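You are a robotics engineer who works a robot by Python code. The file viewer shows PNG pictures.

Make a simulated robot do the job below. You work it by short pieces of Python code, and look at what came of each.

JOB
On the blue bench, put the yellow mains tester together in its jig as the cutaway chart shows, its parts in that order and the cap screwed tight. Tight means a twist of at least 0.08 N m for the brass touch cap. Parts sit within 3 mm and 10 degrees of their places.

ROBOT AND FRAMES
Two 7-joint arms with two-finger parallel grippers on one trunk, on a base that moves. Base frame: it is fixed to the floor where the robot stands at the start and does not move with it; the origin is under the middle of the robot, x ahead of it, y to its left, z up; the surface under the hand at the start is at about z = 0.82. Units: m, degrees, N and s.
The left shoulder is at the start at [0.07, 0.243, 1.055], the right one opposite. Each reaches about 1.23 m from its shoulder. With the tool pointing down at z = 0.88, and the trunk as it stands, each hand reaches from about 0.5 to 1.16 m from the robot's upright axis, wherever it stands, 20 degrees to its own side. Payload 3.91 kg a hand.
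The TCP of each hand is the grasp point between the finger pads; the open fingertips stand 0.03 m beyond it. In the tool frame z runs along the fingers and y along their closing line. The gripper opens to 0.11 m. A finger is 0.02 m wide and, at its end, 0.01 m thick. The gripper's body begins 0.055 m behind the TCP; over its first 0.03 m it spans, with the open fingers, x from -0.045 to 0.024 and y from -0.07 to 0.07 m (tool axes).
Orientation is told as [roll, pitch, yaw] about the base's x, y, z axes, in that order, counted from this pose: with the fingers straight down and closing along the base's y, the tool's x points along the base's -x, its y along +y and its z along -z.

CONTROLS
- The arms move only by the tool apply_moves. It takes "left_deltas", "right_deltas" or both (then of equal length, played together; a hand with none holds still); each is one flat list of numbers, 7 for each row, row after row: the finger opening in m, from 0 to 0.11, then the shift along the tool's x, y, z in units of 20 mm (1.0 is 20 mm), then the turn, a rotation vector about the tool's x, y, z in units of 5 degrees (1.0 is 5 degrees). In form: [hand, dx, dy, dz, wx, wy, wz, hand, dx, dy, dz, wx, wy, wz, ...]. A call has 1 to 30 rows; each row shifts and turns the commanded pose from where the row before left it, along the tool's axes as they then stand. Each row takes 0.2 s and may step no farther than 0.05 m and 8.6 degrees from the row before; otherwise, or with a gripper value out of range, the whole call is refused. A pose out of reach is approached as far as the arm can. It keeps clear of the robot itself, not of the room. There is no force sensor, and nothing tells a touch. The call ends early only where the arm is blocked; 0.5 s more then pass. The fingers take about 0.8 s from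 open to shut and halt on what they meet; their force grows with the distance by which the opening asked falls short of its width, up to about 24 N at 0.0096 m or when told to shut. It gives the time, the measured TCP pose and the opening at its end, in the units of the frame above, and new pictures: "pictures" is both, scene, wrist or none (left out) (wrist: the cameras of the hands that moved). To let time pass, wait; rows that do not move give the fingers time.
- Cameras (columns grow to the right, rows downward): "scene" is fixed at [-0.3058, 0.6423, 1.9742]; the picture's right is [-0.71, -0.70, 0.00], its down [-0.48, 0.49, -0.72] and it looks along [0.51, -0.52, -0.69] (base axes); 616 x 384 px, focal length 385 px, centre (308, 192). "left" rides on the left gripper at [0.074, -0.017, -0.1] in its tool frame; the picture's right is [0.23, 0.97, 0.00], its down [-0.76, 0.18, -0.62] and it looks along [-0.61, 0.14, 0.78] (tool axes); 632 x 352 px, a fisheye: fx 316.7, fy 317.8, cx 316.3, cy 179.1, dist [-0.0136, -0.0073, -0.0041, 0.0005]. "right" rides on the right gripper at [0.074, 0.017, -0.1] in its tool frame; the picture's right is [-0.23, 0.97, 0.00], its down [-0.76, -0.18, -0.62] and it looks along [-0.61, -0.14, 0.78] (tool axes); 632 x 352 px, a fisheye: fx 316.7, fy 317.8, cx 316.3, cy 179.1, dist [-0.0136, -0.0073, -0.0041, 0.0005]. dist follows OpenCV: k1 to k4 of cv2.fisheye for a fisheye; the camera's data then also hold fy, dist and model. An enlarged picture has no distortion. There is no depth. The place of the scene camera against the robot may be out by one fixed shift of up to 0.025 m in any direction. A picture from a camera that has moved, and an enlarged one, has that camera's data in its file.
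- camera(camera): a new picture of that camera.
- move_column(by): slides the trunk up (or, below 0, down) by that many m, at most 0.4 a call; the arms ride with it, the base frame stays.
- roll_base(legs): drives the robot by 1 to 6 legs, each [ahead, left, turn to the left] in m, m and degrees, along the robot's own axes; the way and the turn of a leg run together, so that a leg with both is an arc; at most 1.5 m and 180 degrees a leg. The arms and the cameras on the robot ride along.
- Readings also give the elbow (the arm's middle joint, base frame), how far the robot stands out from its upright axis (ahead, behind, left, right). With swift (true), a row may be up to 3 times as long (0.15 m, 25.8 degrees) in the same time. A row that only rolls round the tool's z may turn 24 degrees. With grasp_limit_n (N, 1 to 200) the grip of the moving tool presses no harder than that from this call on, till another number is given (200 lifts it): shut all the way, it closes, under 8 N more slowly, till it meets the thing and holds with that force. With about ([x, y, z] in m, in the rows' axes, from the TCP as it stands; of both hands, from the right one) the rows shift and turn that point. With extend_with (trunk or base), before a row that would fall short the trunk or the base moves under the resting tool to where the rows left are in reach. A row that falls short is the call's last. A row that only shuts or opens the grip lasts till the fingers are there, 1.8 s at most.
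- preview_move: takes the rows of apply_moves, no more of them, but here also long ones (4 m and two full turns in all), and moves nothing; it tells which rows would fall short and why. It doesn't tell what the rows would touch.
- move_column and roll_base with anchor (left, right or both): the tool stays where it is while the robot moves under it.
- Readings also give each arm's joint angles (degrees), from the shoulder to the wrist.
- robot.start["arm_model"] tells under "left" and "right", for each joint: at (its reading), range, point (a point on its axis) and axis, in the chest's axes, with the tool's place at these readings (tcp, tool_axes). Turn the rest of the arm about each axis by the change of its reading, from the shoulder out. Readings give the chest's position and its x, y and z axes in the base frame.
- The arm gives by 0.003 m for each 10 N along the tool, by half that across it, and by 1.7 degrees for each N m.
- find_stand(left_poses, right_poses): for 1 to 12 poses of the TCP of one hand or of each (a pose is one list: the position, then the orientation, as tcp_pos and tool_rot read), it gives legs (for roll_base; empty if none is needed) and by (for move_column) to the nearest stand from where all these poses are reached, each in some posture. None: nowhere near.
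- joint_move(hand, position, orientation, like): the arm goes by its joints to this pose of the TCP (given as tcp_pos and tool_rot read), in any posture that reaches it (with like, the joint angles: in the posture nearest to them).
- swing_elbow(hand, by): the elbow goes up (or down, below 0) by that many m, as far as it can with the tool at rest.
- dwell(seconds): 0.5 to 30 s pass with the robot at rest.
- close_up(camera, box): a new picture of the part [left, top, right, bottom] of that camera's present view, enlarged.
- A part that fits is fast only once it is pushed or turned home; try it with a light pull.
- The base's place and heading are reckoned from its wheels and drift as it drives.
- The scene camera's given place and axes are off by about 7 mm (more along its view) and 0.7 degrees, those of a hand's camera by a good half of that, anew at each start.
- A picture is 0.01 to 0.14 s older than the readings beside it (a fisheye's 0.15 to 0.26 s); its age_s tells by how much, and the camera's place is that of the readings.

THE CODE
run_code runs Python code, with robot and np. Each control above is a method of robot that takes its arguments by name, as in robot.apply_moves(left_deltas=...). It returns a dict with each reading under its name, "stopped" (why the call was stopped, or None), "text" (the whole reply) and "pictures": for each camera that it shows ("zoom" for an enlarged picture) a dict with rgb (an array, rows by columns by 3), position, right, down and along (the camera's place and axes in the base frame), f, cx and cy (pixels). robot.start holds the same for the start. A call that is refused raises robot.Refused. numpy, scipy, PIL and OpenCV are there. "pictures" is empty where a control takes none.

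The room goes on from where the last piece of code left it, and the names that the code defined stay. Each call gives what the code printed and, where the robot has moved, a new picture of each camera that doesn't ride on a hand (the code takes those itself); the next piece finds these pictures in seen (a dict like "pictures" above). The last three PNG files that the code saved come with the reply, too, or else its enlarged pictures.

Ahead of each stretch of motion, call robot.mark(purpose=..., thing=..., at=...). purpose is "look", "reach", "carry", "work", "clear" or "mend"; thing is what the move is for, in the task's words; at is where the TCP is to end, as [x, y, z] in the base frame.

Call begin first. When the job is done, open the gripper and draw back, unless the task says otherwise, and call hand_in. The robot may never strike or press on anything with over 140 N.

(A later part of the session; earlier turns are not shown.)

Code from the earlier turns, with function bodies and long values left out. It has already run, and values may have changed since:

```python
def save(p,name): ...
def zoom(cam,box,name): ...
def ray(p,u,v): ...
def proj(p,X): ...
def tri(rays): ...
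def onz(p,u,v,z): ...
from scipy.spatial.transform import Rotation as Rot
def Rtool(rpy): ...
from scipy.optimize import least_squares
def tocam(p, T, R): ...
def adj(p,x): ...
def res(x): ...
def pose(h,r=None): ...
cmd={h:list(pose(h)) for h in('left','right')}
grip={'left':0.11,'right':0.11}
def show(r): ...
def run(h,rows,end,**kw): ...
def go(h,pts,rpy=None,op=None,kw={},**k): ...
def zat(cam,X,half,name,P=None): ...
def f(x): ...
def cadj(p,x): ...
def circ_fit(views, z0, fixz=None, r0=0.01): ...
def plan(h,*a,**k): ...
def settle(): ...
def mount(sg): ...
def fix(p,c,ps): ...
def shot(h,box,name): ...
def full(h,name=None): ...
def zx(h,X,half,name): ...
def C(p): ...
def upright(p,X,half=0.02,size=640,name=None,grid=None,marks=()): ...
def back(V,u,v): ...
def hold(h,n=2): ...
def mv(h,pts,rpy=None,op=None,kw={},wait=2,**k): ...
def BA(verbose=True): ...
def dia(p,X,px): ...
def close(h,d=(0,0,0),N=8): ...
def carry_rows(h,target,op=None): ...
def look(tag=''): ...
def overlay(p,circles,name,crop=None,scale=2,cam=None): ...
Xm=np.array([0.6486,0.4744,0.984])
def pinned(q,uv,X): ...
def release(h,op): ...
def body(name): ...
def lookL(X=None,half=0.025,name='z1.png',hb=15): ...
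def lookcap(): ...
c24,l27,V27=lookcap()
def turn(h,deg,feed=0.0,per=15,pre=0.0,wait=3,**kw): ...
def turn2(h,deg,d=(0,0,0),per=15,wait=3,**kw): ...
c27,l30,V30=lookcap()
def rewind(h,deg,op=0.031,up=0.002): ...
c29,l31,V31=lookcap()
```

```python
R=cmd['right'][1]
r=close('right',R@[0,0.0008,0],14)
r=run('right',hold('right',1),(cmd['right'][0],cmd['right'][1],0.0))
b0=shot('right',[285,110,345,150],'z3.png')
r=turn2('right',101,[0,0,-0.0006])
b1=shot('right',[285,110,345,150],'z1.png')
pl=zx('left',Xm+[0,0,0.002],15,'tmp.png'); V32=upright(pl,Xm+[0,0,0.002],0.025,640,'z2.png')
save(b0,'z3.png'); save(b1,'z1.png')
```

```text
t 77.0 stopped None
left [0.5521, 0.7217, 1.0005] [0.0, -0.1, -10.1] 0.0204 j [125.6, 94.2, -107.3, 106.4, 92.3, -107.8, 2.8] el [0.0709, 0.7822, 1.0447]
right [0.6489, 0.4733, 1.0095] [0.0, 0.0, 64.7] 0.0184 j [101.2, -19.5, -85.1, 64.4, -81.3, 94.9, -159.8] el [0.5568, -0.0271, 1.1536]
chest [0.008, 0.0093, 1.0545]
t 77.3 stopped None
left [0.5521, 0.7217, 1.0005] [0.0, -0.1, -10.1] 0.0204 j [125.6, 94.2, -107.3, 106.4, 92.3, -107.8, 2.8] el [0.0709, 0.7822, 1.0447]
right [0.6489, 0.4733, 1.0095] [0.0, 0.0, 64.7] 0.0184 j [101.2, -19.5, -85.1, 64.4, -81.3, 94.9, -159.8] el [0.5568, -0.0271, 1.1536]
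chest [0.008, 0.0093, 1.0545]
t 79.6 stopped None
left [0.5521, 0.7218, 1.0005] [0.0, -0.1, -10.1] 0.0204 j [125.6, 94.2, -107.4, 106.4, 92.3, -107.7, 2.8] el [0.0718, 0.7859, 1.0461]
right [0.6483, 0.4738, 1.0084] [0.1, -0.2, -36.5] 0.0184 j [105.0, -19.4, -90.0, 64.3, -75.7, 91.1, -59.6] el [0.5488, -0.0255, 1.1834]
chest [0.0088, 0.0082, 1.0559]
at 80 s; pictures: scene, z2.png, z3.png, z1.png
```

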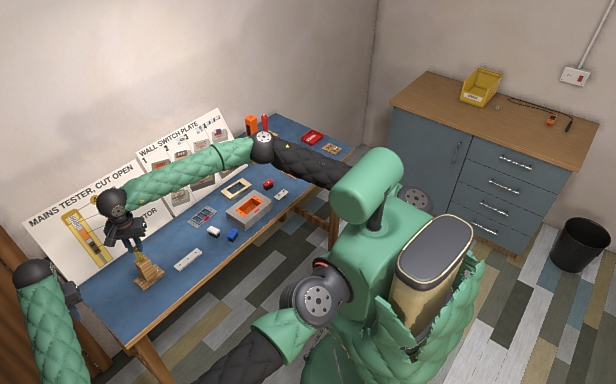

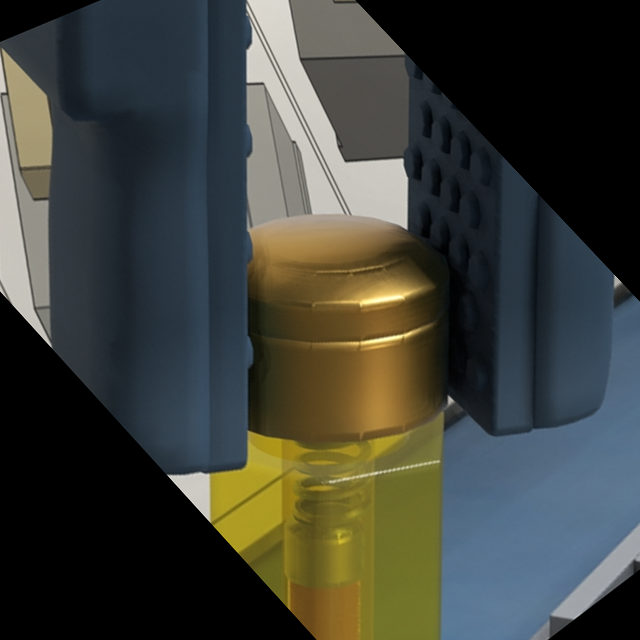

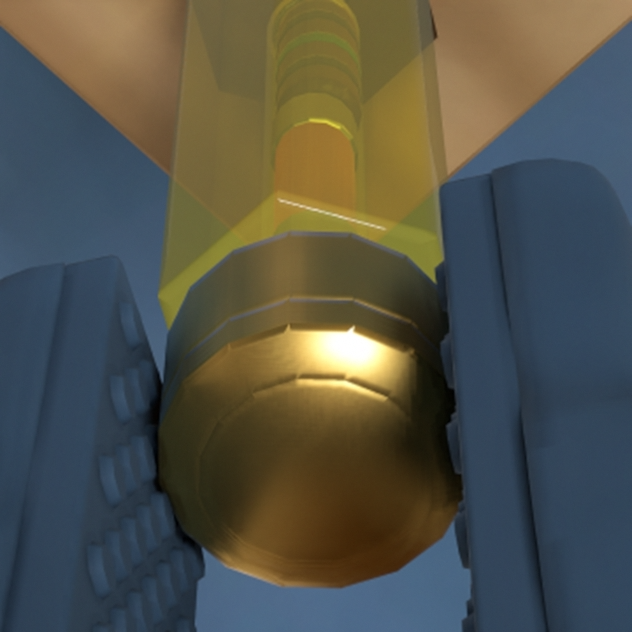

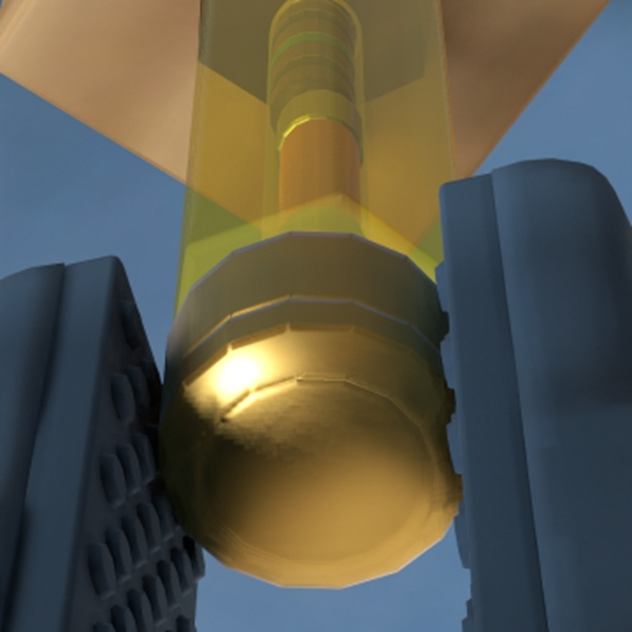

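```python
def chk2():
    pl=zx('left',Xm+[0,0,0.002],15,'z2.png'); V=upright(pl,Xm+[0,0,0.002],0.025,640,'z2.png')
    b=shot('right',[285,110,345,150],'z1.png'); return b,V
r=turn2('right',101,[0,0,-0.0004])
b2,V33=chk2()
```

```text
t 81.9 stopped None
left [0.5523, 0.7216, 1.0006] [0.0, -0.1, -10.1] 0.0204 j [125.5, 94.2, -107.4, 106.4, 92.3, -107.6, 2.8] el [0.0718, 0.7859, 1.0461]
right [0.6493, 0.4737, 1.0091] [0.3, -0.1, -137.4] 0.0184 j [109.7, -20.0, -96.1, 63.8, -68.1, 86.8, 39.6] el [0.5372, -0.0249, 1.2193]
chest [0.0087, 0.0078, 1.0559]
at 82 s; pictures: scene, z2.png, z1.png
```

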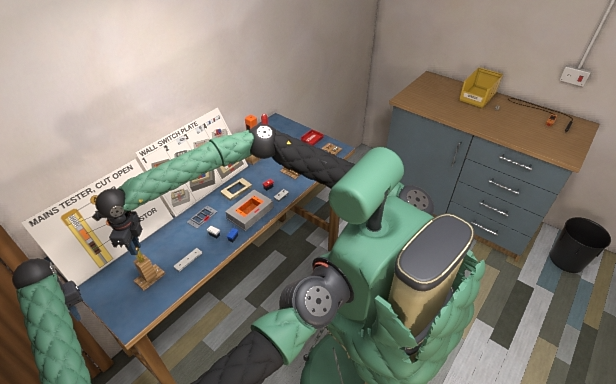

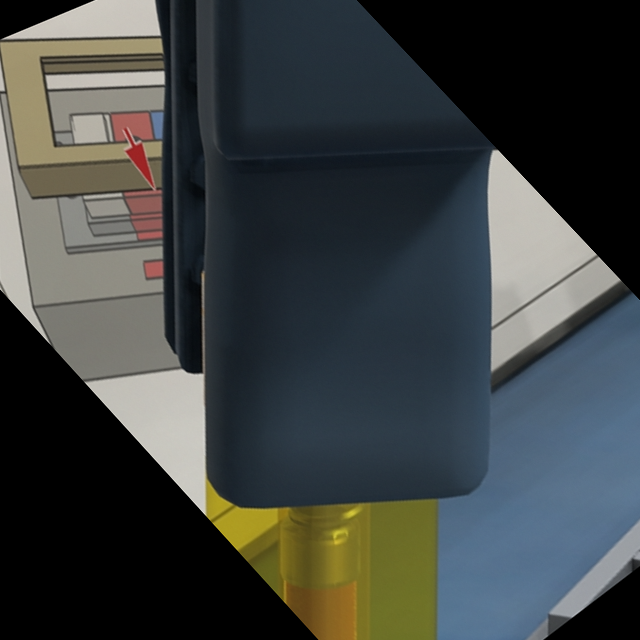

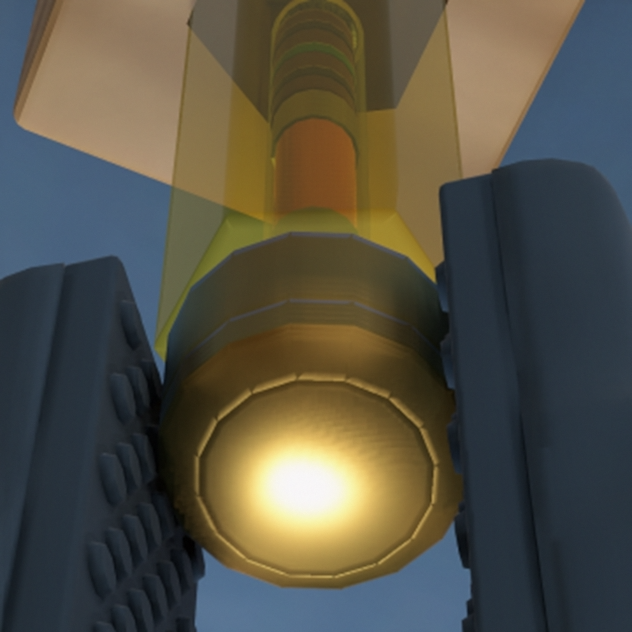

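```python
r=turn2('right',124,[0,0,-0.0002])
b3,V34=chk2()
```

```text
t 84.4 stopped None
left [0.5522, 0.7217, 1.0005] [0.0, -0.1, -10.1] 0.0204 j [125.5, 94.2, -107.4, 106.4, 92.3, -107.7, 2.8] el [0.0718, 0.7859, 1.0461]
right [0.6471, 0.4729, 1.0085] [-0.3, 0.2, 98.7] 0.0184 j [119.5, -21.7, -108.4, 64.3, -52.3, 77.8, 158.7] el [0.5029, -0.009, 1.2852]
chest [0.0085, 0.0082, 1.0558]
at 84 s; pictures: scene, z2.png, z1.png
```

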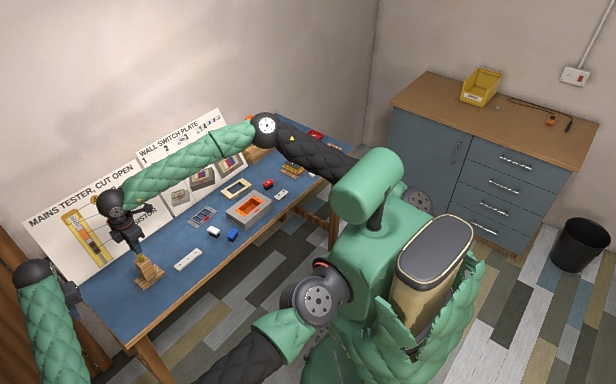

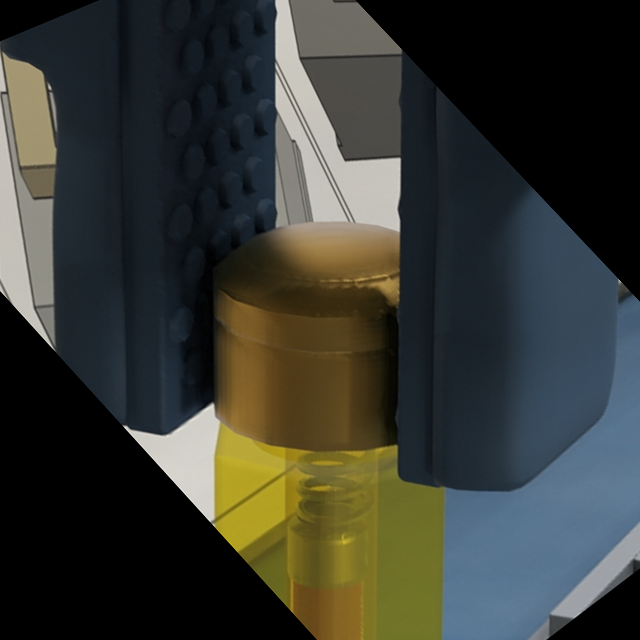

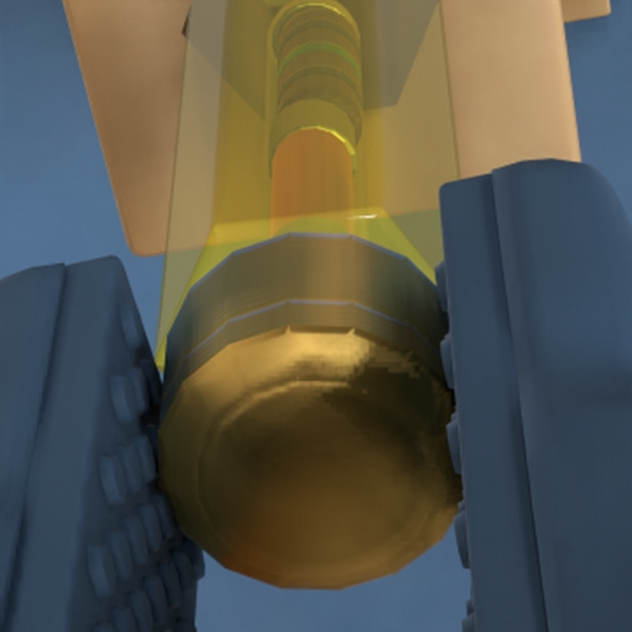

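```python
r=rewind('right',326,up=0.0028)
c30,l35,V35=lookcap()
print(cmd['right'][0])
```

```text
t 85.3 stopped None
left [0.5521, 0.7218, 1.0006] [0.0, -0.1, -10.1] 0.0204 j [125.6, 94.2, -107.4, 106.4, 92.3, -107.7, 2.8] el [0.0718, 0.7859, 1.0461]
right [0.6482, 0.4744, 1.0078] [-0.2, 0.2, 98.7] 0.0313 j [119.4, -21.8, -108.4, 64.2, -52.3, 77.8, 158.7] el [0.5014, -0.0092, 1.2848]
chest [0.0085, 0.0083, 1.0558]
t 88.8 stopped None
left [0.5521, 0.7217, 1.0005] [0.0, -0.1, -10.1] 0.0204 j [125.6, 94.2, -107.3, 106.5, 92.3, -107.7, 2.8] el [0.0749, 0.7832, 1.0456]
right [0.6469, 0.4748, 1.0102] [-0.2, 0.0, 64.7] 0.0313 j [101.2, -19.6, -85.0, 64.3, -81.5, 95.2, -159.9] el [0.5562, -0.0249, 1.1553]
chest [0.0089, 0.0082, 1.0556]
[0.6504 0.4752 1.0108]
at 89 s; pictures: scene, z3.png, z2.png, z1.png
```

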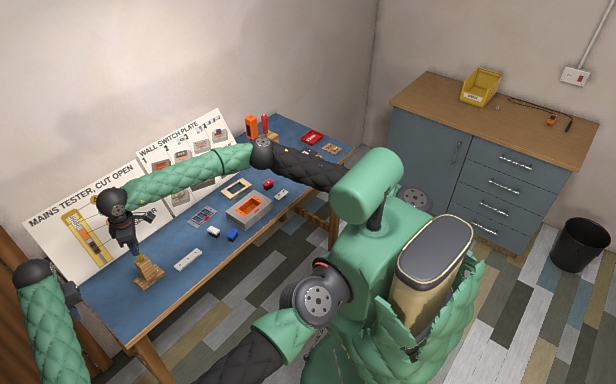

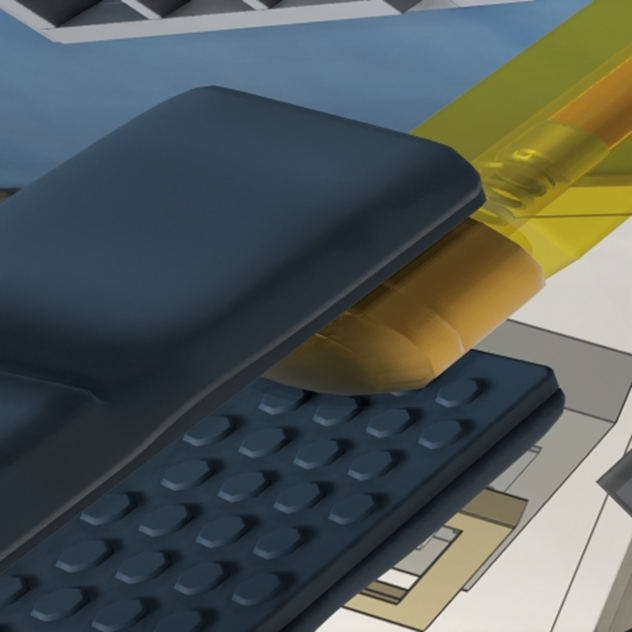

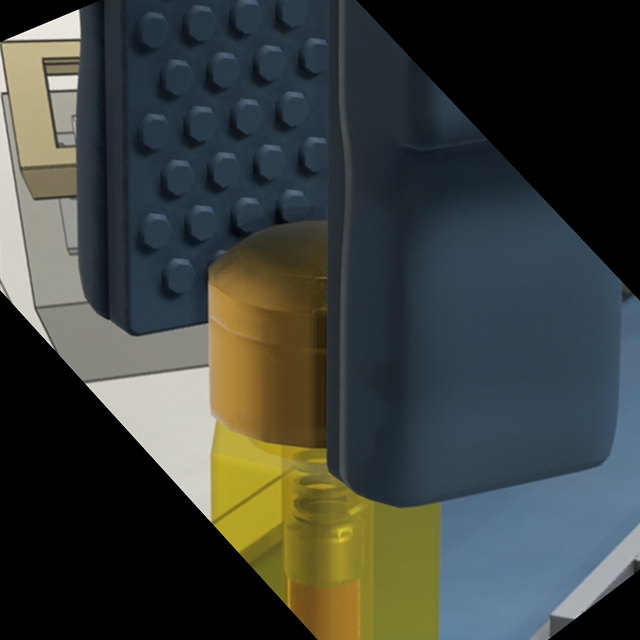

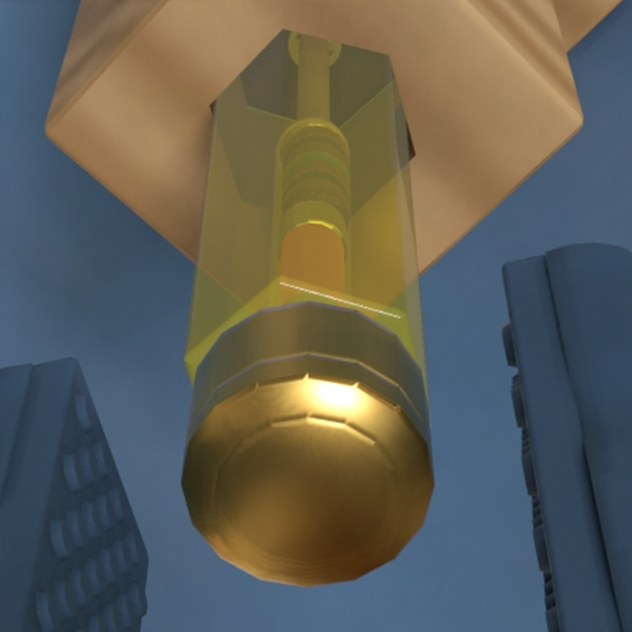

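```python
def tipfit(V,yaw,w,pts):
    q=pinned(V,(327,429),np.array([0.6486,0.4744,0.976])); R=Rtool([0,0,yaw])
    def f(x):
        o=[]
        for (xx,s_),uv in pts: o+=list(proj(q,np.array([0.6486,0.4744,0.976])+x+R@[xx*0.0097,s_*(w/2+0.0008),0])-uv)
        return o+[(x[:2]@V['along'][:2])*3000]
    s=least_squares(f,[0,0,0.002]); return s.x*1000,np.round(s.fun,0)
print('V35',tipfit(V35,64.7,0.0313,[((-1,-1),(131,334)),((-1,1),(329,472))]))
print('V31',tipfit(V31,64.6,0.0308,[((-1,-1),(110,342)),((-1,1),(314,474))]))
print('V27',tipfit(V27,65.8,0.0181,[((-1,-1),(158,363)),((-1,1),(286,445))]))
print('V34',tipfit(V34,98.7,0.0184,[((-1,-1),(166,434)),((-1,1),(400,481))]))
print('V30',tipfit(V30,96.4,0.0178,[((-1,-1),(160,414)),((-1,1),(385,461))]))
```

```text
V35 (array([-0.2659, -0.4868,  4.2603]), array([-4.,  2.,  4., -2.,  1.]))
V31 (array([0.6462, 0.5719, 3.984 ]), array([ 2., -0., -1.,  0., -0.]))
V27 (array([-0.0479,  0.0377,  4.2122]), array([ 0.,  1., -0., -1., -0.]))
V34 (array([-0.6136, -0.3408,  1.1946]), array([ 0.,  2., -0., -2., -0.]))
V30 (array([-0.3085,  0.0051,  2.8303]), array([ 2.,  1., -2., -1., -1.]))
at 89 s; pictures: none, as the robot has not moved
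```

```python
R=cmd['right'][1]
r=close('right',R@[-0.0004,-0.0005,0],14)
r=run('right',hold('right',1),(cmd['right'][0],cmd['right'][1],0.0))
b4=shot('right',[285,110,345,150],'z3.png')
r=turn2('right',101,[0,0,-0.0005])
b5,V36=chk2()
```

```text
t 90.2 stopped None
left [0.5521, 0.7217, 1.0006] [0.0, -0.1, -10.1] 0.0204 j [125.6, 94.2, -107.4, 106.4, 92.3, -107.7, 2.8] el [0.0749, 0.7832, 1.0456]
right [0.6478, 0.4731, 1.0097] [-0.4, -0.2, 64.7] 0.0182 j [101.2, -19.5, -85.1, 64.4, -81.7, 95.0, -159.9] el [0.5556, -0.0263, 1.1542]
chest [0.0087, 0.0081, 1.0556]
t 90.5 stopped None
left [0.5521, 0.7217, 1.0005] [0.0, -0.1, -10.1] 0.0204 j [125.6, 94.2, -107.4, 106.4, 92.3, -107.7, 2.8] el [0.0749, 0.7832, 1.0456]
right [0.6478, 0.4731, 1.0097] [-0.4, -0.2, 64.7] 0.0182 j [101.2, -19.6, -85.1, 64.4, -81.7, 95.0, -159.9] el [0.5556, -0.0263, 1.1542]
chest [0.0087, 0.0081, 1.0556]
t 92.8 stopped None
left [0.5521, 0.7217, 1.0005] [0.0, -0.1, -10.1] 0.0204 j [125.7, 94.1, -107.2, 106.3, 92.4, -108.0, 2.8] el [0.0747, 0.7844, 1.0411]
right [0.6486, 0.4734, 1.0107] [-0.1, -0.1, -36.5] 0.0182 j [104.8, -19.7, -89.2, 63.7, -76.1, 92.1, -59.8] el [0.5509, -0.0251, 1.1781]
chest [0.0076, 0.0079, 1.0516]
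at 93 s; pictures: scene, z3.png, z2.png, z1.png
```

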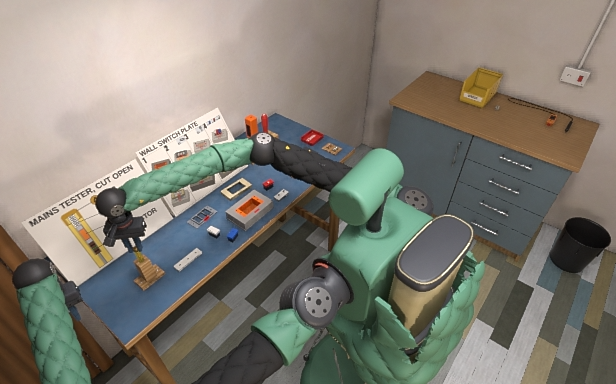

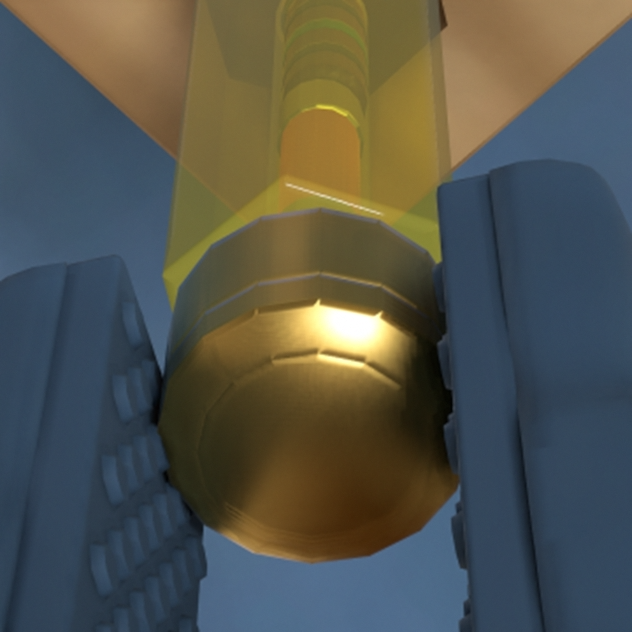

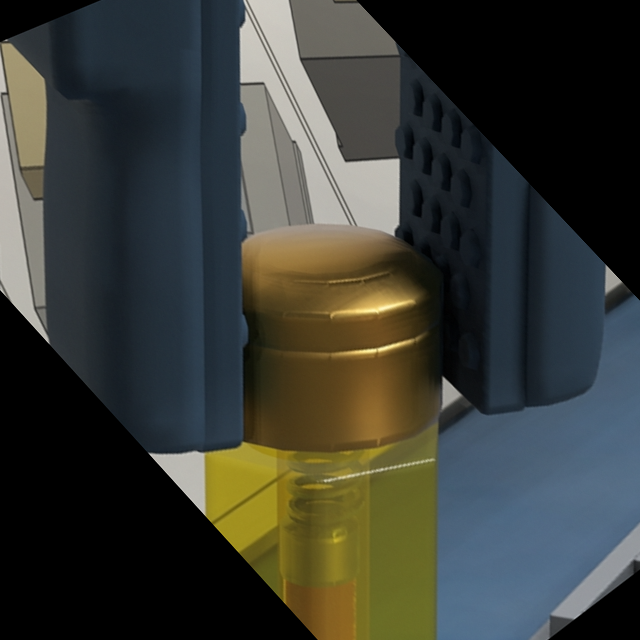

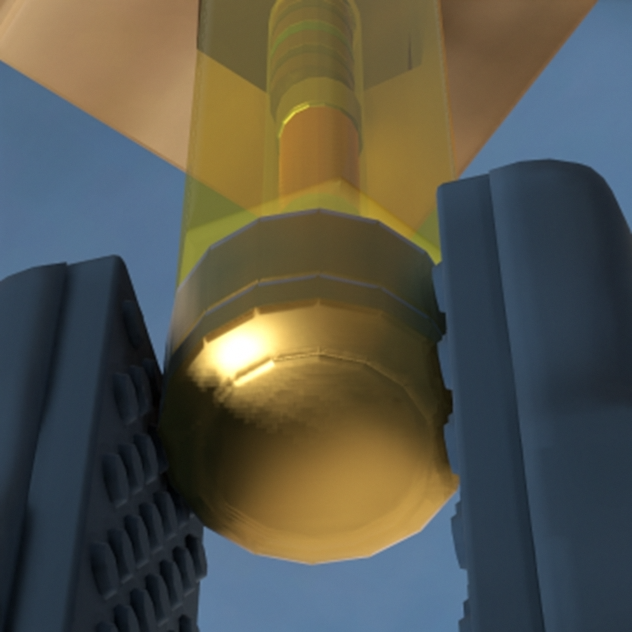

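```python
r=turn2('right',101,[0,0,-0.0006])
b6,V37=chk2()
```

```text
t 95.1 stopped None
left [0.5522, 0.7217, 1.0006] [0.0, -0.1, -10.1] 0.0204 j [125.5, 94.1, -107.2, 106.4, 92.4, -107.8, 2.8] el [0.0722, 0.783, 1.043]
right [0.6487, 0.4734, 1.0104] [0.2, -0.1, -137.5] 0.0182 j [109.9, -19.8, -95.9, 63.9, -68.1, 86.9, 39.5] el [0.538, -0.026, 1.2196]
chest [0.0074, 0.0085, 1.0537]
at 95 s; pictures: scene, z2.png, z1.png
```

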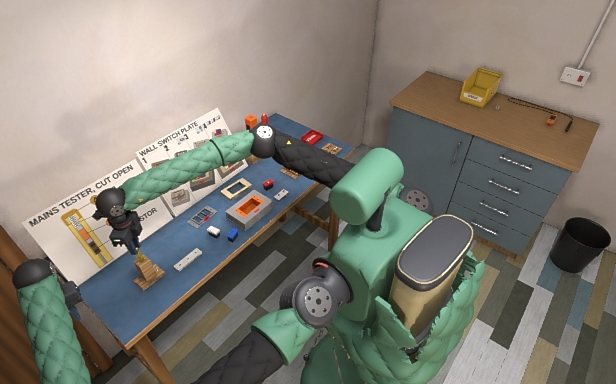

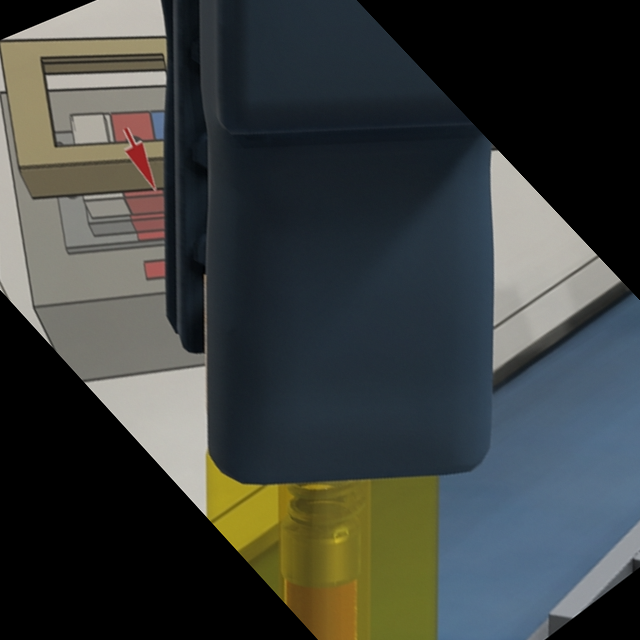

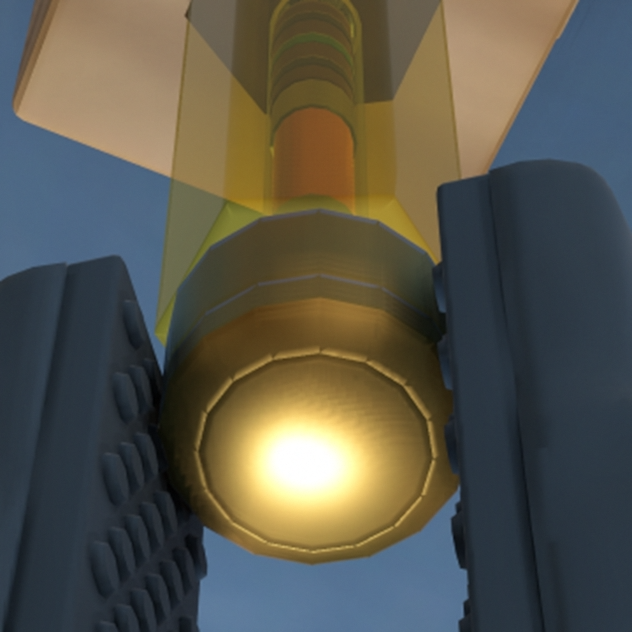

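```python
r=turn2('right',124,[0,0,-0.0005])
b7,V38=chk2()
```

```text
t 97.6 stopped None
left [0.5522, 0.7217, 1.0005] [0.0, -0.1, -10.1] 0.0204 j [125.5, 94.1, -107.2, 106.3, 92.4, -107.8, 2.8] el [0.0746, 0.7832, 1.0399]
right [0.6482, 0.4736, 1.0096] [-0.2, -0.2, 98.3] 0.0182 j [119.4, -21.4, -107.9, 64.3, -52.5, 77.8, 159.1] el [0.5056, -0.0116, 1.2841]
chest [0.0073, 0.0086, 1.0535]
at 98 s; pictures: scene, z2.png, z1.png
```

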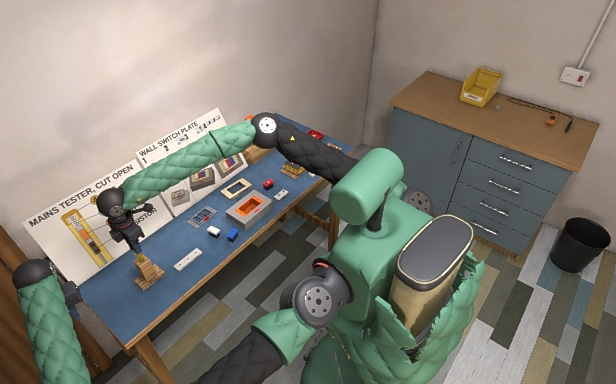

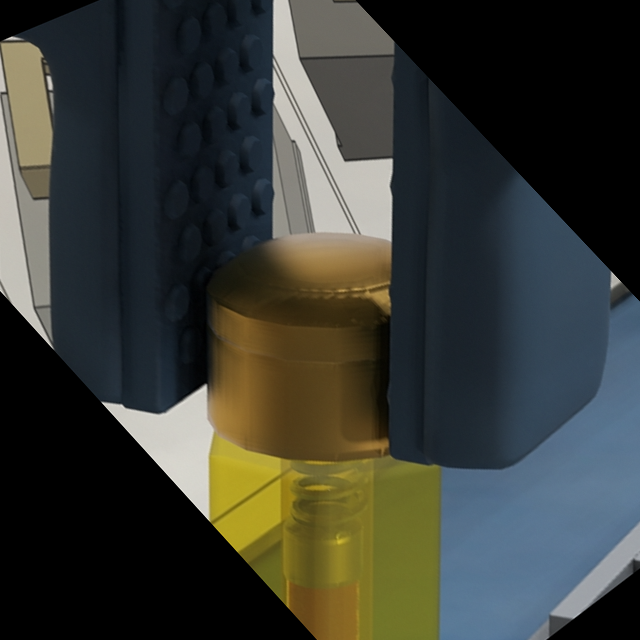

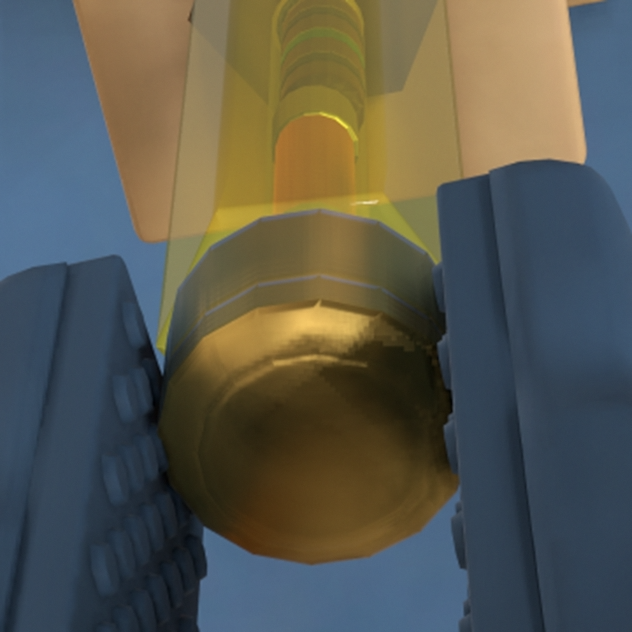

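```python
r=rewind('right',326,up=0.001)
c31,l39,V39=lookcap()
print(cmd['right'][0])
```

```text
t 98.4 stopped None
left [0.5521, 0.7217, 1.0007] [0.0, -0.1, -10.1] 0.0204 j [125.5, 94.1, -107.2, 106.4, 92.4, -107.8, 2.9] el [0.0746, 0.7832, 1.0399]
right [0.6491, 0.4759, 1.0099] [-0.2, -0.1, 98.3] 0.0308 j [119.4, -21.5, -108.0, 64.2, -52.5, 77.9, 159.0] el [0.5052, -0.0118, 1.2842]
chest [0.0074, 0.0088, 1.0535]
t 101.9 stopped None
left [0.5521, 0.7217, 1.0005] [0.0, -0.1, -10.1] 0.0204 j [125.6, 94.1, -107.1, 106.4, 92.4, -107.9, 2.8] el [0.0713, 0.7826, 1.0453]
right [0.6493, 0.4737, 1.0117] [0.3, 0.1, 64.6] 0.0308 j [101.2, -19.7, -84.9, 63.9, -81.3, 95.3, -160.1] el [0.5602, -0.0261, 1.1532]
chest [0.0079, 0.0083, 1.0526]
[0.651  0.4754 1.0102]
at 102 s; pictures: scene, z3.png, z2.png, z1.png
```

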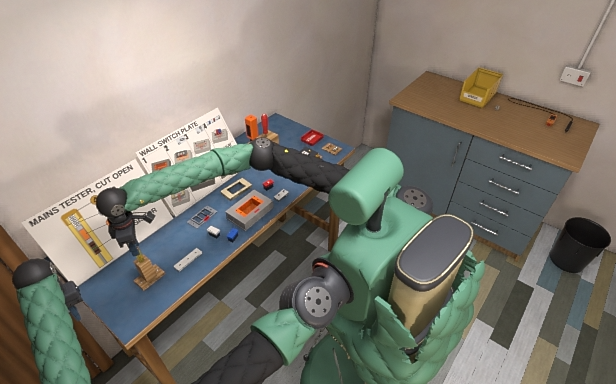

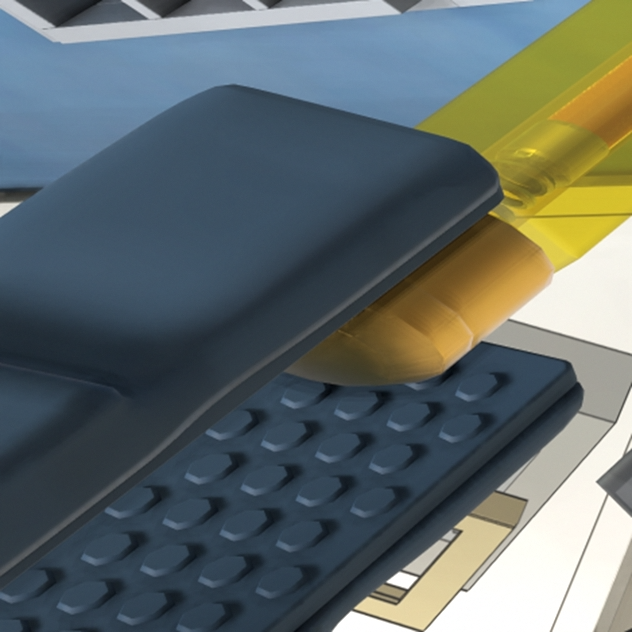

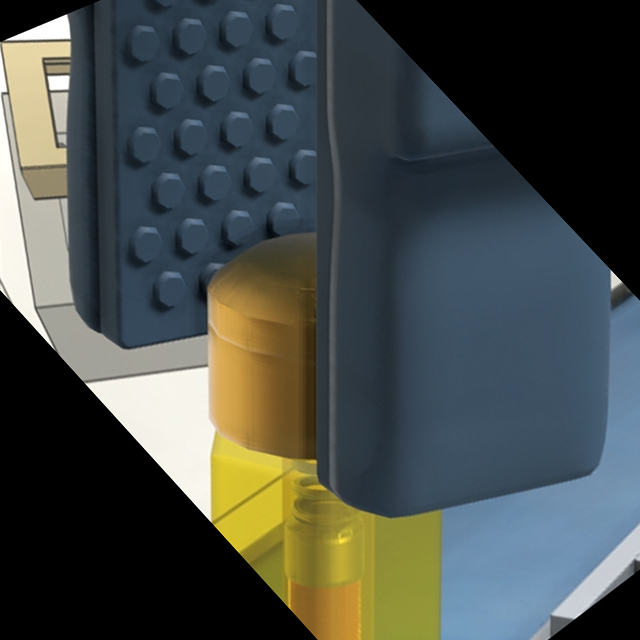

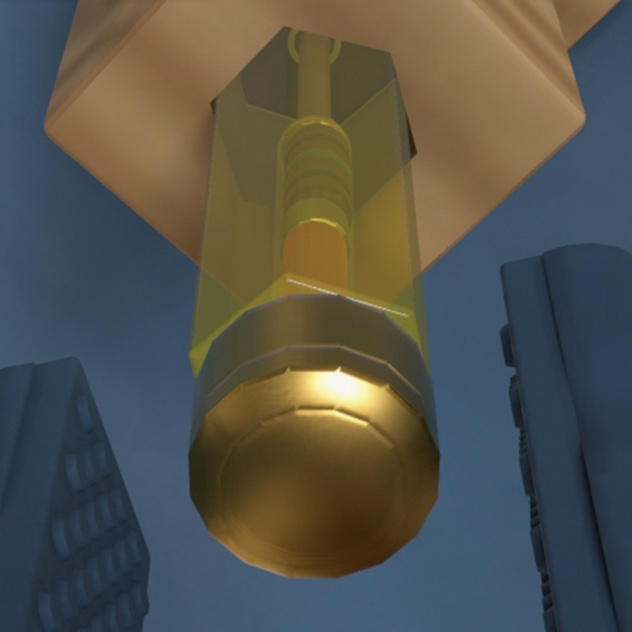

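```python
r=close('right',(0,0,0),14)
r=run('right',hold('right',1),(cmd['right'][0],cmd['right'][1],0.0))
b8=shot('right',[285,110,345,150],'z3.png')
r=turn2('right',101,[0,0,-0.0005])
b9,V40=chk2()
```

```text
t 102.9 stopped None
left [0.5522, 0.7218, 1.0004] [0.0, -0.1, -10.1] 0.0204 j [125.6, 94.1, -107.1, 106.4, 92.4, -107.9, 2.8] el [0.0713, 0.7826, 1.0453]
right [0.6492, 0.474, 1.0112] [0.0, -0.2, 64.6] 0.0183 j [101.2, -19.6, -84.9, 64.2, -81.4, 95.0, -160.0] el [0.5602, -0.0261, 1.1532]
chest [0.008, 0.0083, 1.0525]
t 103.2 stopped None
left [0.5521, 0.7217, 1.0005] [0.0, -0.1, -10.1] 0.0204 j [125.6, 94.1, -107.1, 106.4, 92.4, -107.9, 2.8] el [0.0713, 0.7826, 1.0453]
right [0.6492, 0.4739, 1.0112] [0.0, -0.3, 64.6] 0.0181 j [101.2, -19.6, -84.9, 64.2, -81.4, 95.0, -159.9] el [0.5571, -0.0267, 1.1572]
chest [0.008, 0.0083, 1.0525]
t 105.5 stopped None
left [0.5523, 0.7217, 1.0005] [0.0, -0.1, -10.1] 0.0204 j [125.6, 94.1, -107.1, 106.4, 92.4, -107.9, 2.8] el [0.071, 0.7821, 1.0424]
right [0.6493, 0.4733, 1.0102] [0.0, -0.2, -36.6] 0.0181 j [105.0, -19.5, -89.6, 64.1, -76.0, 91.6, -59.5] el [0.5491, -0.0279, 1.1826]
chest [0.008, 0.0081, 1.0522]
at 106 s; pictures: scene, z3.png, z2.png, z1.png
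```

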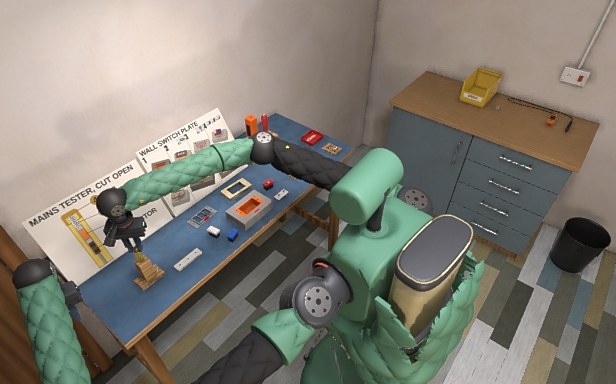

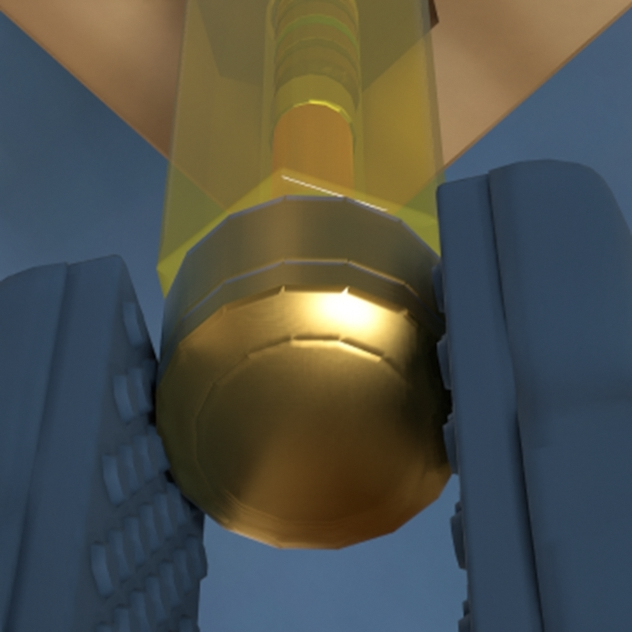

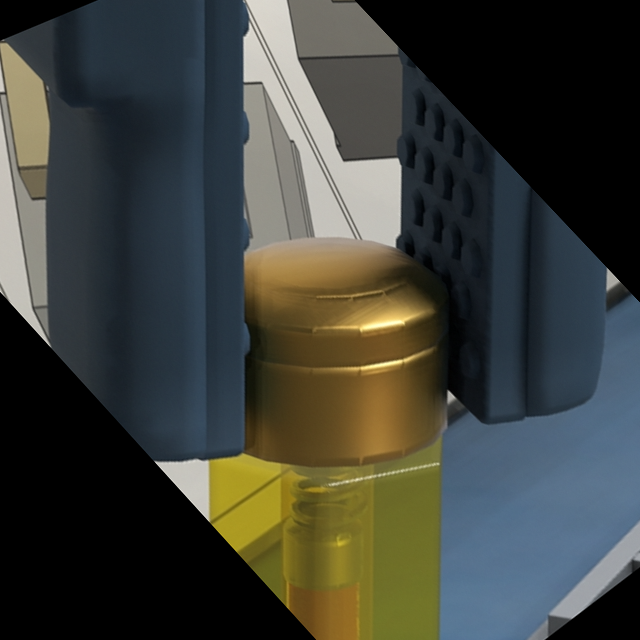

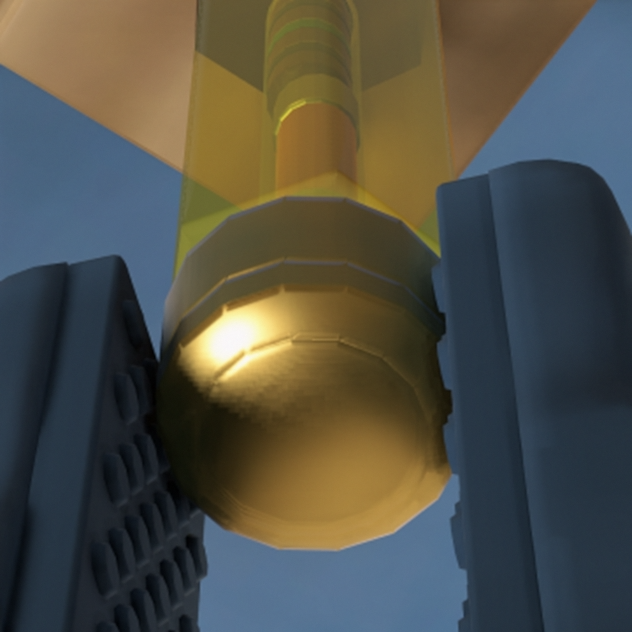

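```python
r=turn2('right',101,[0,0,-0.0003])
b10,V41=chk2()
```

```text
t 107.8 stopped None
left [0.5521, 0.7217, 1.0005] [0.0, -0.1, -10.1] 0.0204 j [125.6, 94.1, -107.2, 106.3, 92.4, -107.9, 2.8] el [0.0765, 0.7855, 1.0443]
right [0.6497, 0.4733, 1.0099] [0.0, -0.1, -137.7] 0.0181 j [109.5, -19.8, -95.4, 63.8, -68.5, 87.2, 40.1] el [0.5389, -0.0244, 1.2156]
chest [0.0074, 0.008, 1.0523]
at 108 s; pictures: scene, z2.png, z1.png
```

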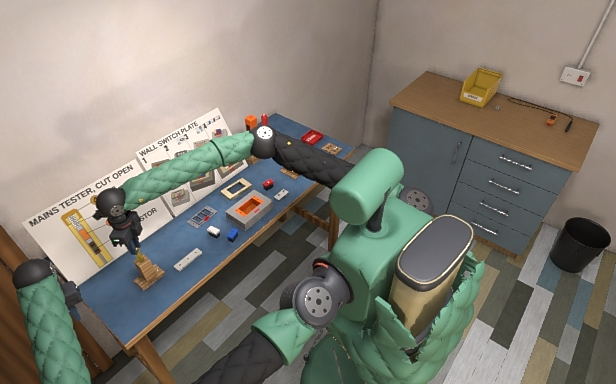

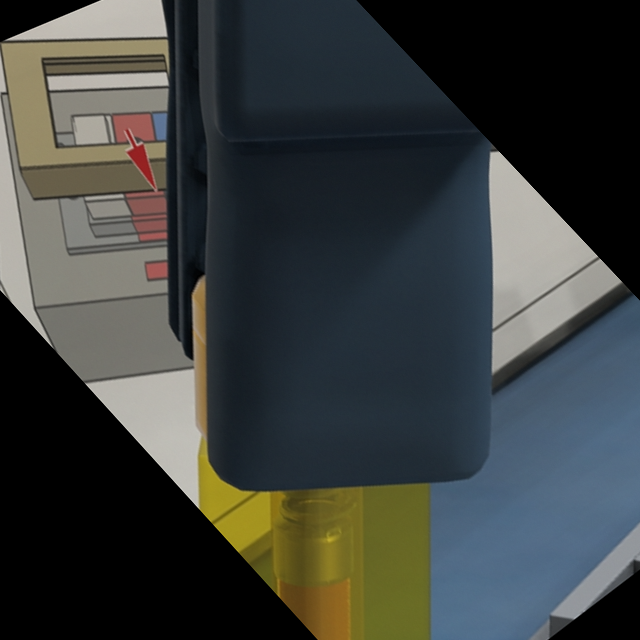

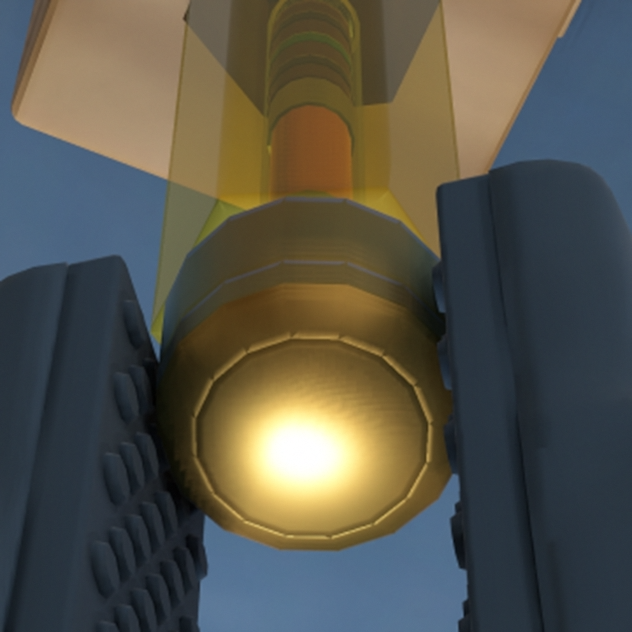

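```python
r=turn2('right',79,[-0.0003,-0.0002,-0.0002])
b11,V42=chk2()
```

```text
t 109.7 stopped None
left [0.5521, 0.7218, 1.0005] [0.0, -0.1, -10.1] 0.0204 j [125.5, 94.2, -107.2, 106.4, 92.3, -107.7, 2.9] el [0.073, 0.7836, 1.0426]
right [0.6488, 0.4734, 1.0093] [-0.1, 0.0, 143.5] 0.0181 j [115.1, -20.4, -102.6, 64.4, -59.7, 81.6, 116.6] el [0.5214, -0.0212, 1.2565]
chest [0.0074, 0.0085, 1.0538]
at 110 s; pictures: scene, z2.png, z1.png
```

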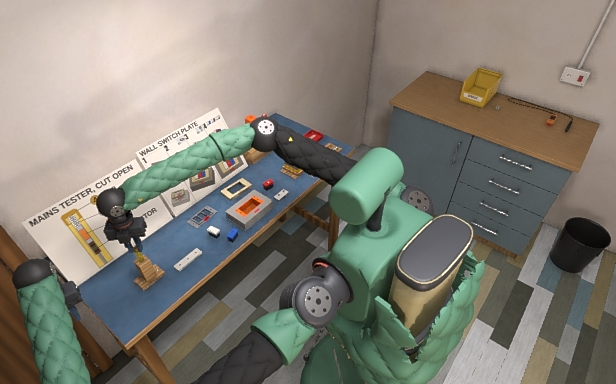

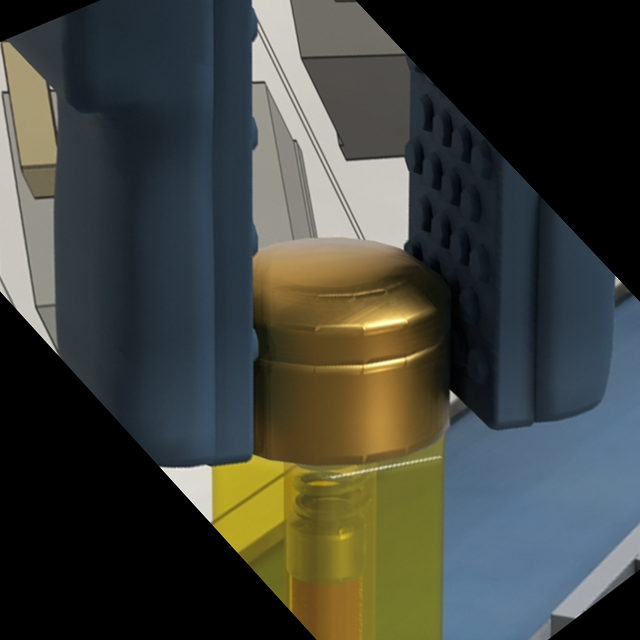

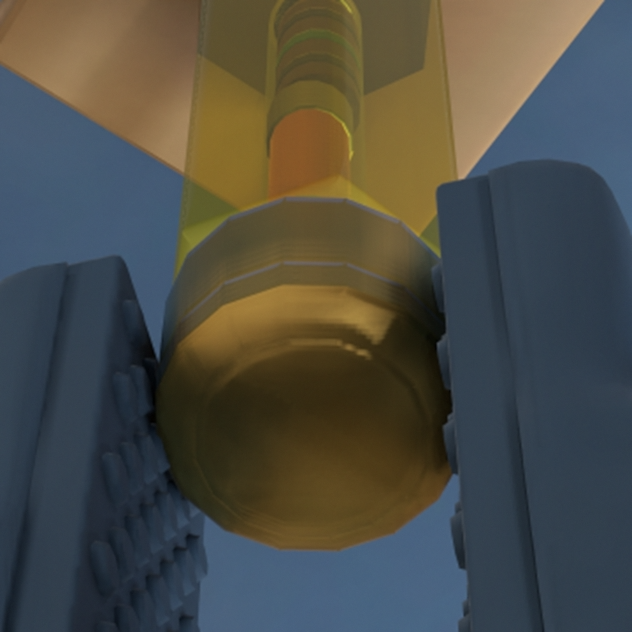

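```python
r=turn2('right',52,[0,0,-0.0003],per=12)
b12,V43=chk2()
```

```text
t 111.4 stopped None
left [0.5522, 0.7217, 1.0005] [0.0, -0.1, -10.1] 0.0204 j [125.5, 94.2, -107.2, 106.4, 92.3, -107.7, 2.9] el [0.073, 0.7836, 1.0426]
right [0.6492, 0.4734, 1.0092] [0.0, -0.1, 91.3] 0.0181 j [119.5, -21.6, -108.3, 64.2, -52.1, 77.8, 166.0] el [0.4994, -0.0093, 1.287]
chest [0.0074, 0.0084, 1.0538]
at 111 s; pictures: scene, z2.png, z1.png
```

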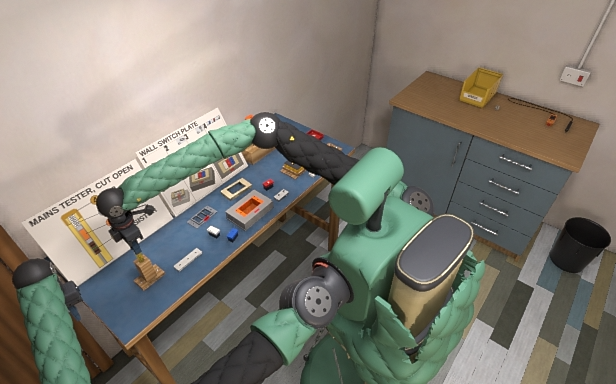

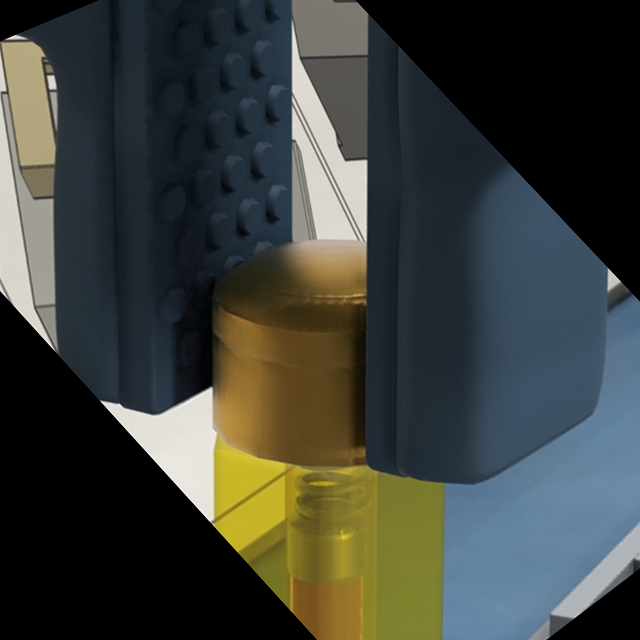

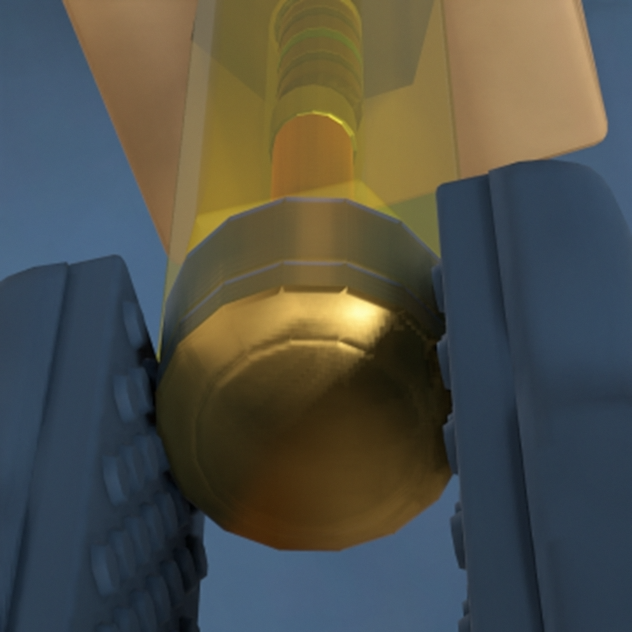

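```python
r=rewind('right',202.5,up=0.0003)
c32,l44,V44=lookcap()
print(cmd['right'][0])
```

```text
t 112.2 stopped None
left [0.5521, 0.7218, 1.0005] [0.0, -0.1, -10.1] 0.0204 j [125.5, 94.2, -107.2, 106.4, 92.3, -107.7, 2.8] el [0.073, 0.7836, 1.0426]
right [0.6489, 0.4734, 1.0095] [0.1, 0.0, 91.3] 0.0311 j [119.5, -21.6, -108.3, 64.2, -52.0, 77.9, 165.9] el [0.5022, -0.0095, 1.2883]
chest [0.0072, 0.0083, 1.0538]
t 114.7 stopped None
left [0.5521, 0.7218, 1.0005] [0.0, -0.1, -10.1] 0.0204 j [125.5, 94.2, -107.2, 106.4, 92.3, -107.7, 2.8] el [0.073, 0.7836, 1.0426]
right [0.6492, 0.4735, 1.0092] [0.0, 0.0, -66.2] 0.0311 j [105.2, -19.5, -90.3, 64.1, -75.1, 91.1, -30.2] el [0.5516, -0.026, 1.1854]
chest [0.0075, 0.0082, 1.0538]
[0.6507 0.4752 1.0092]
at 115 s; pictures: scene, z3.png, z2.png, z1.png
```

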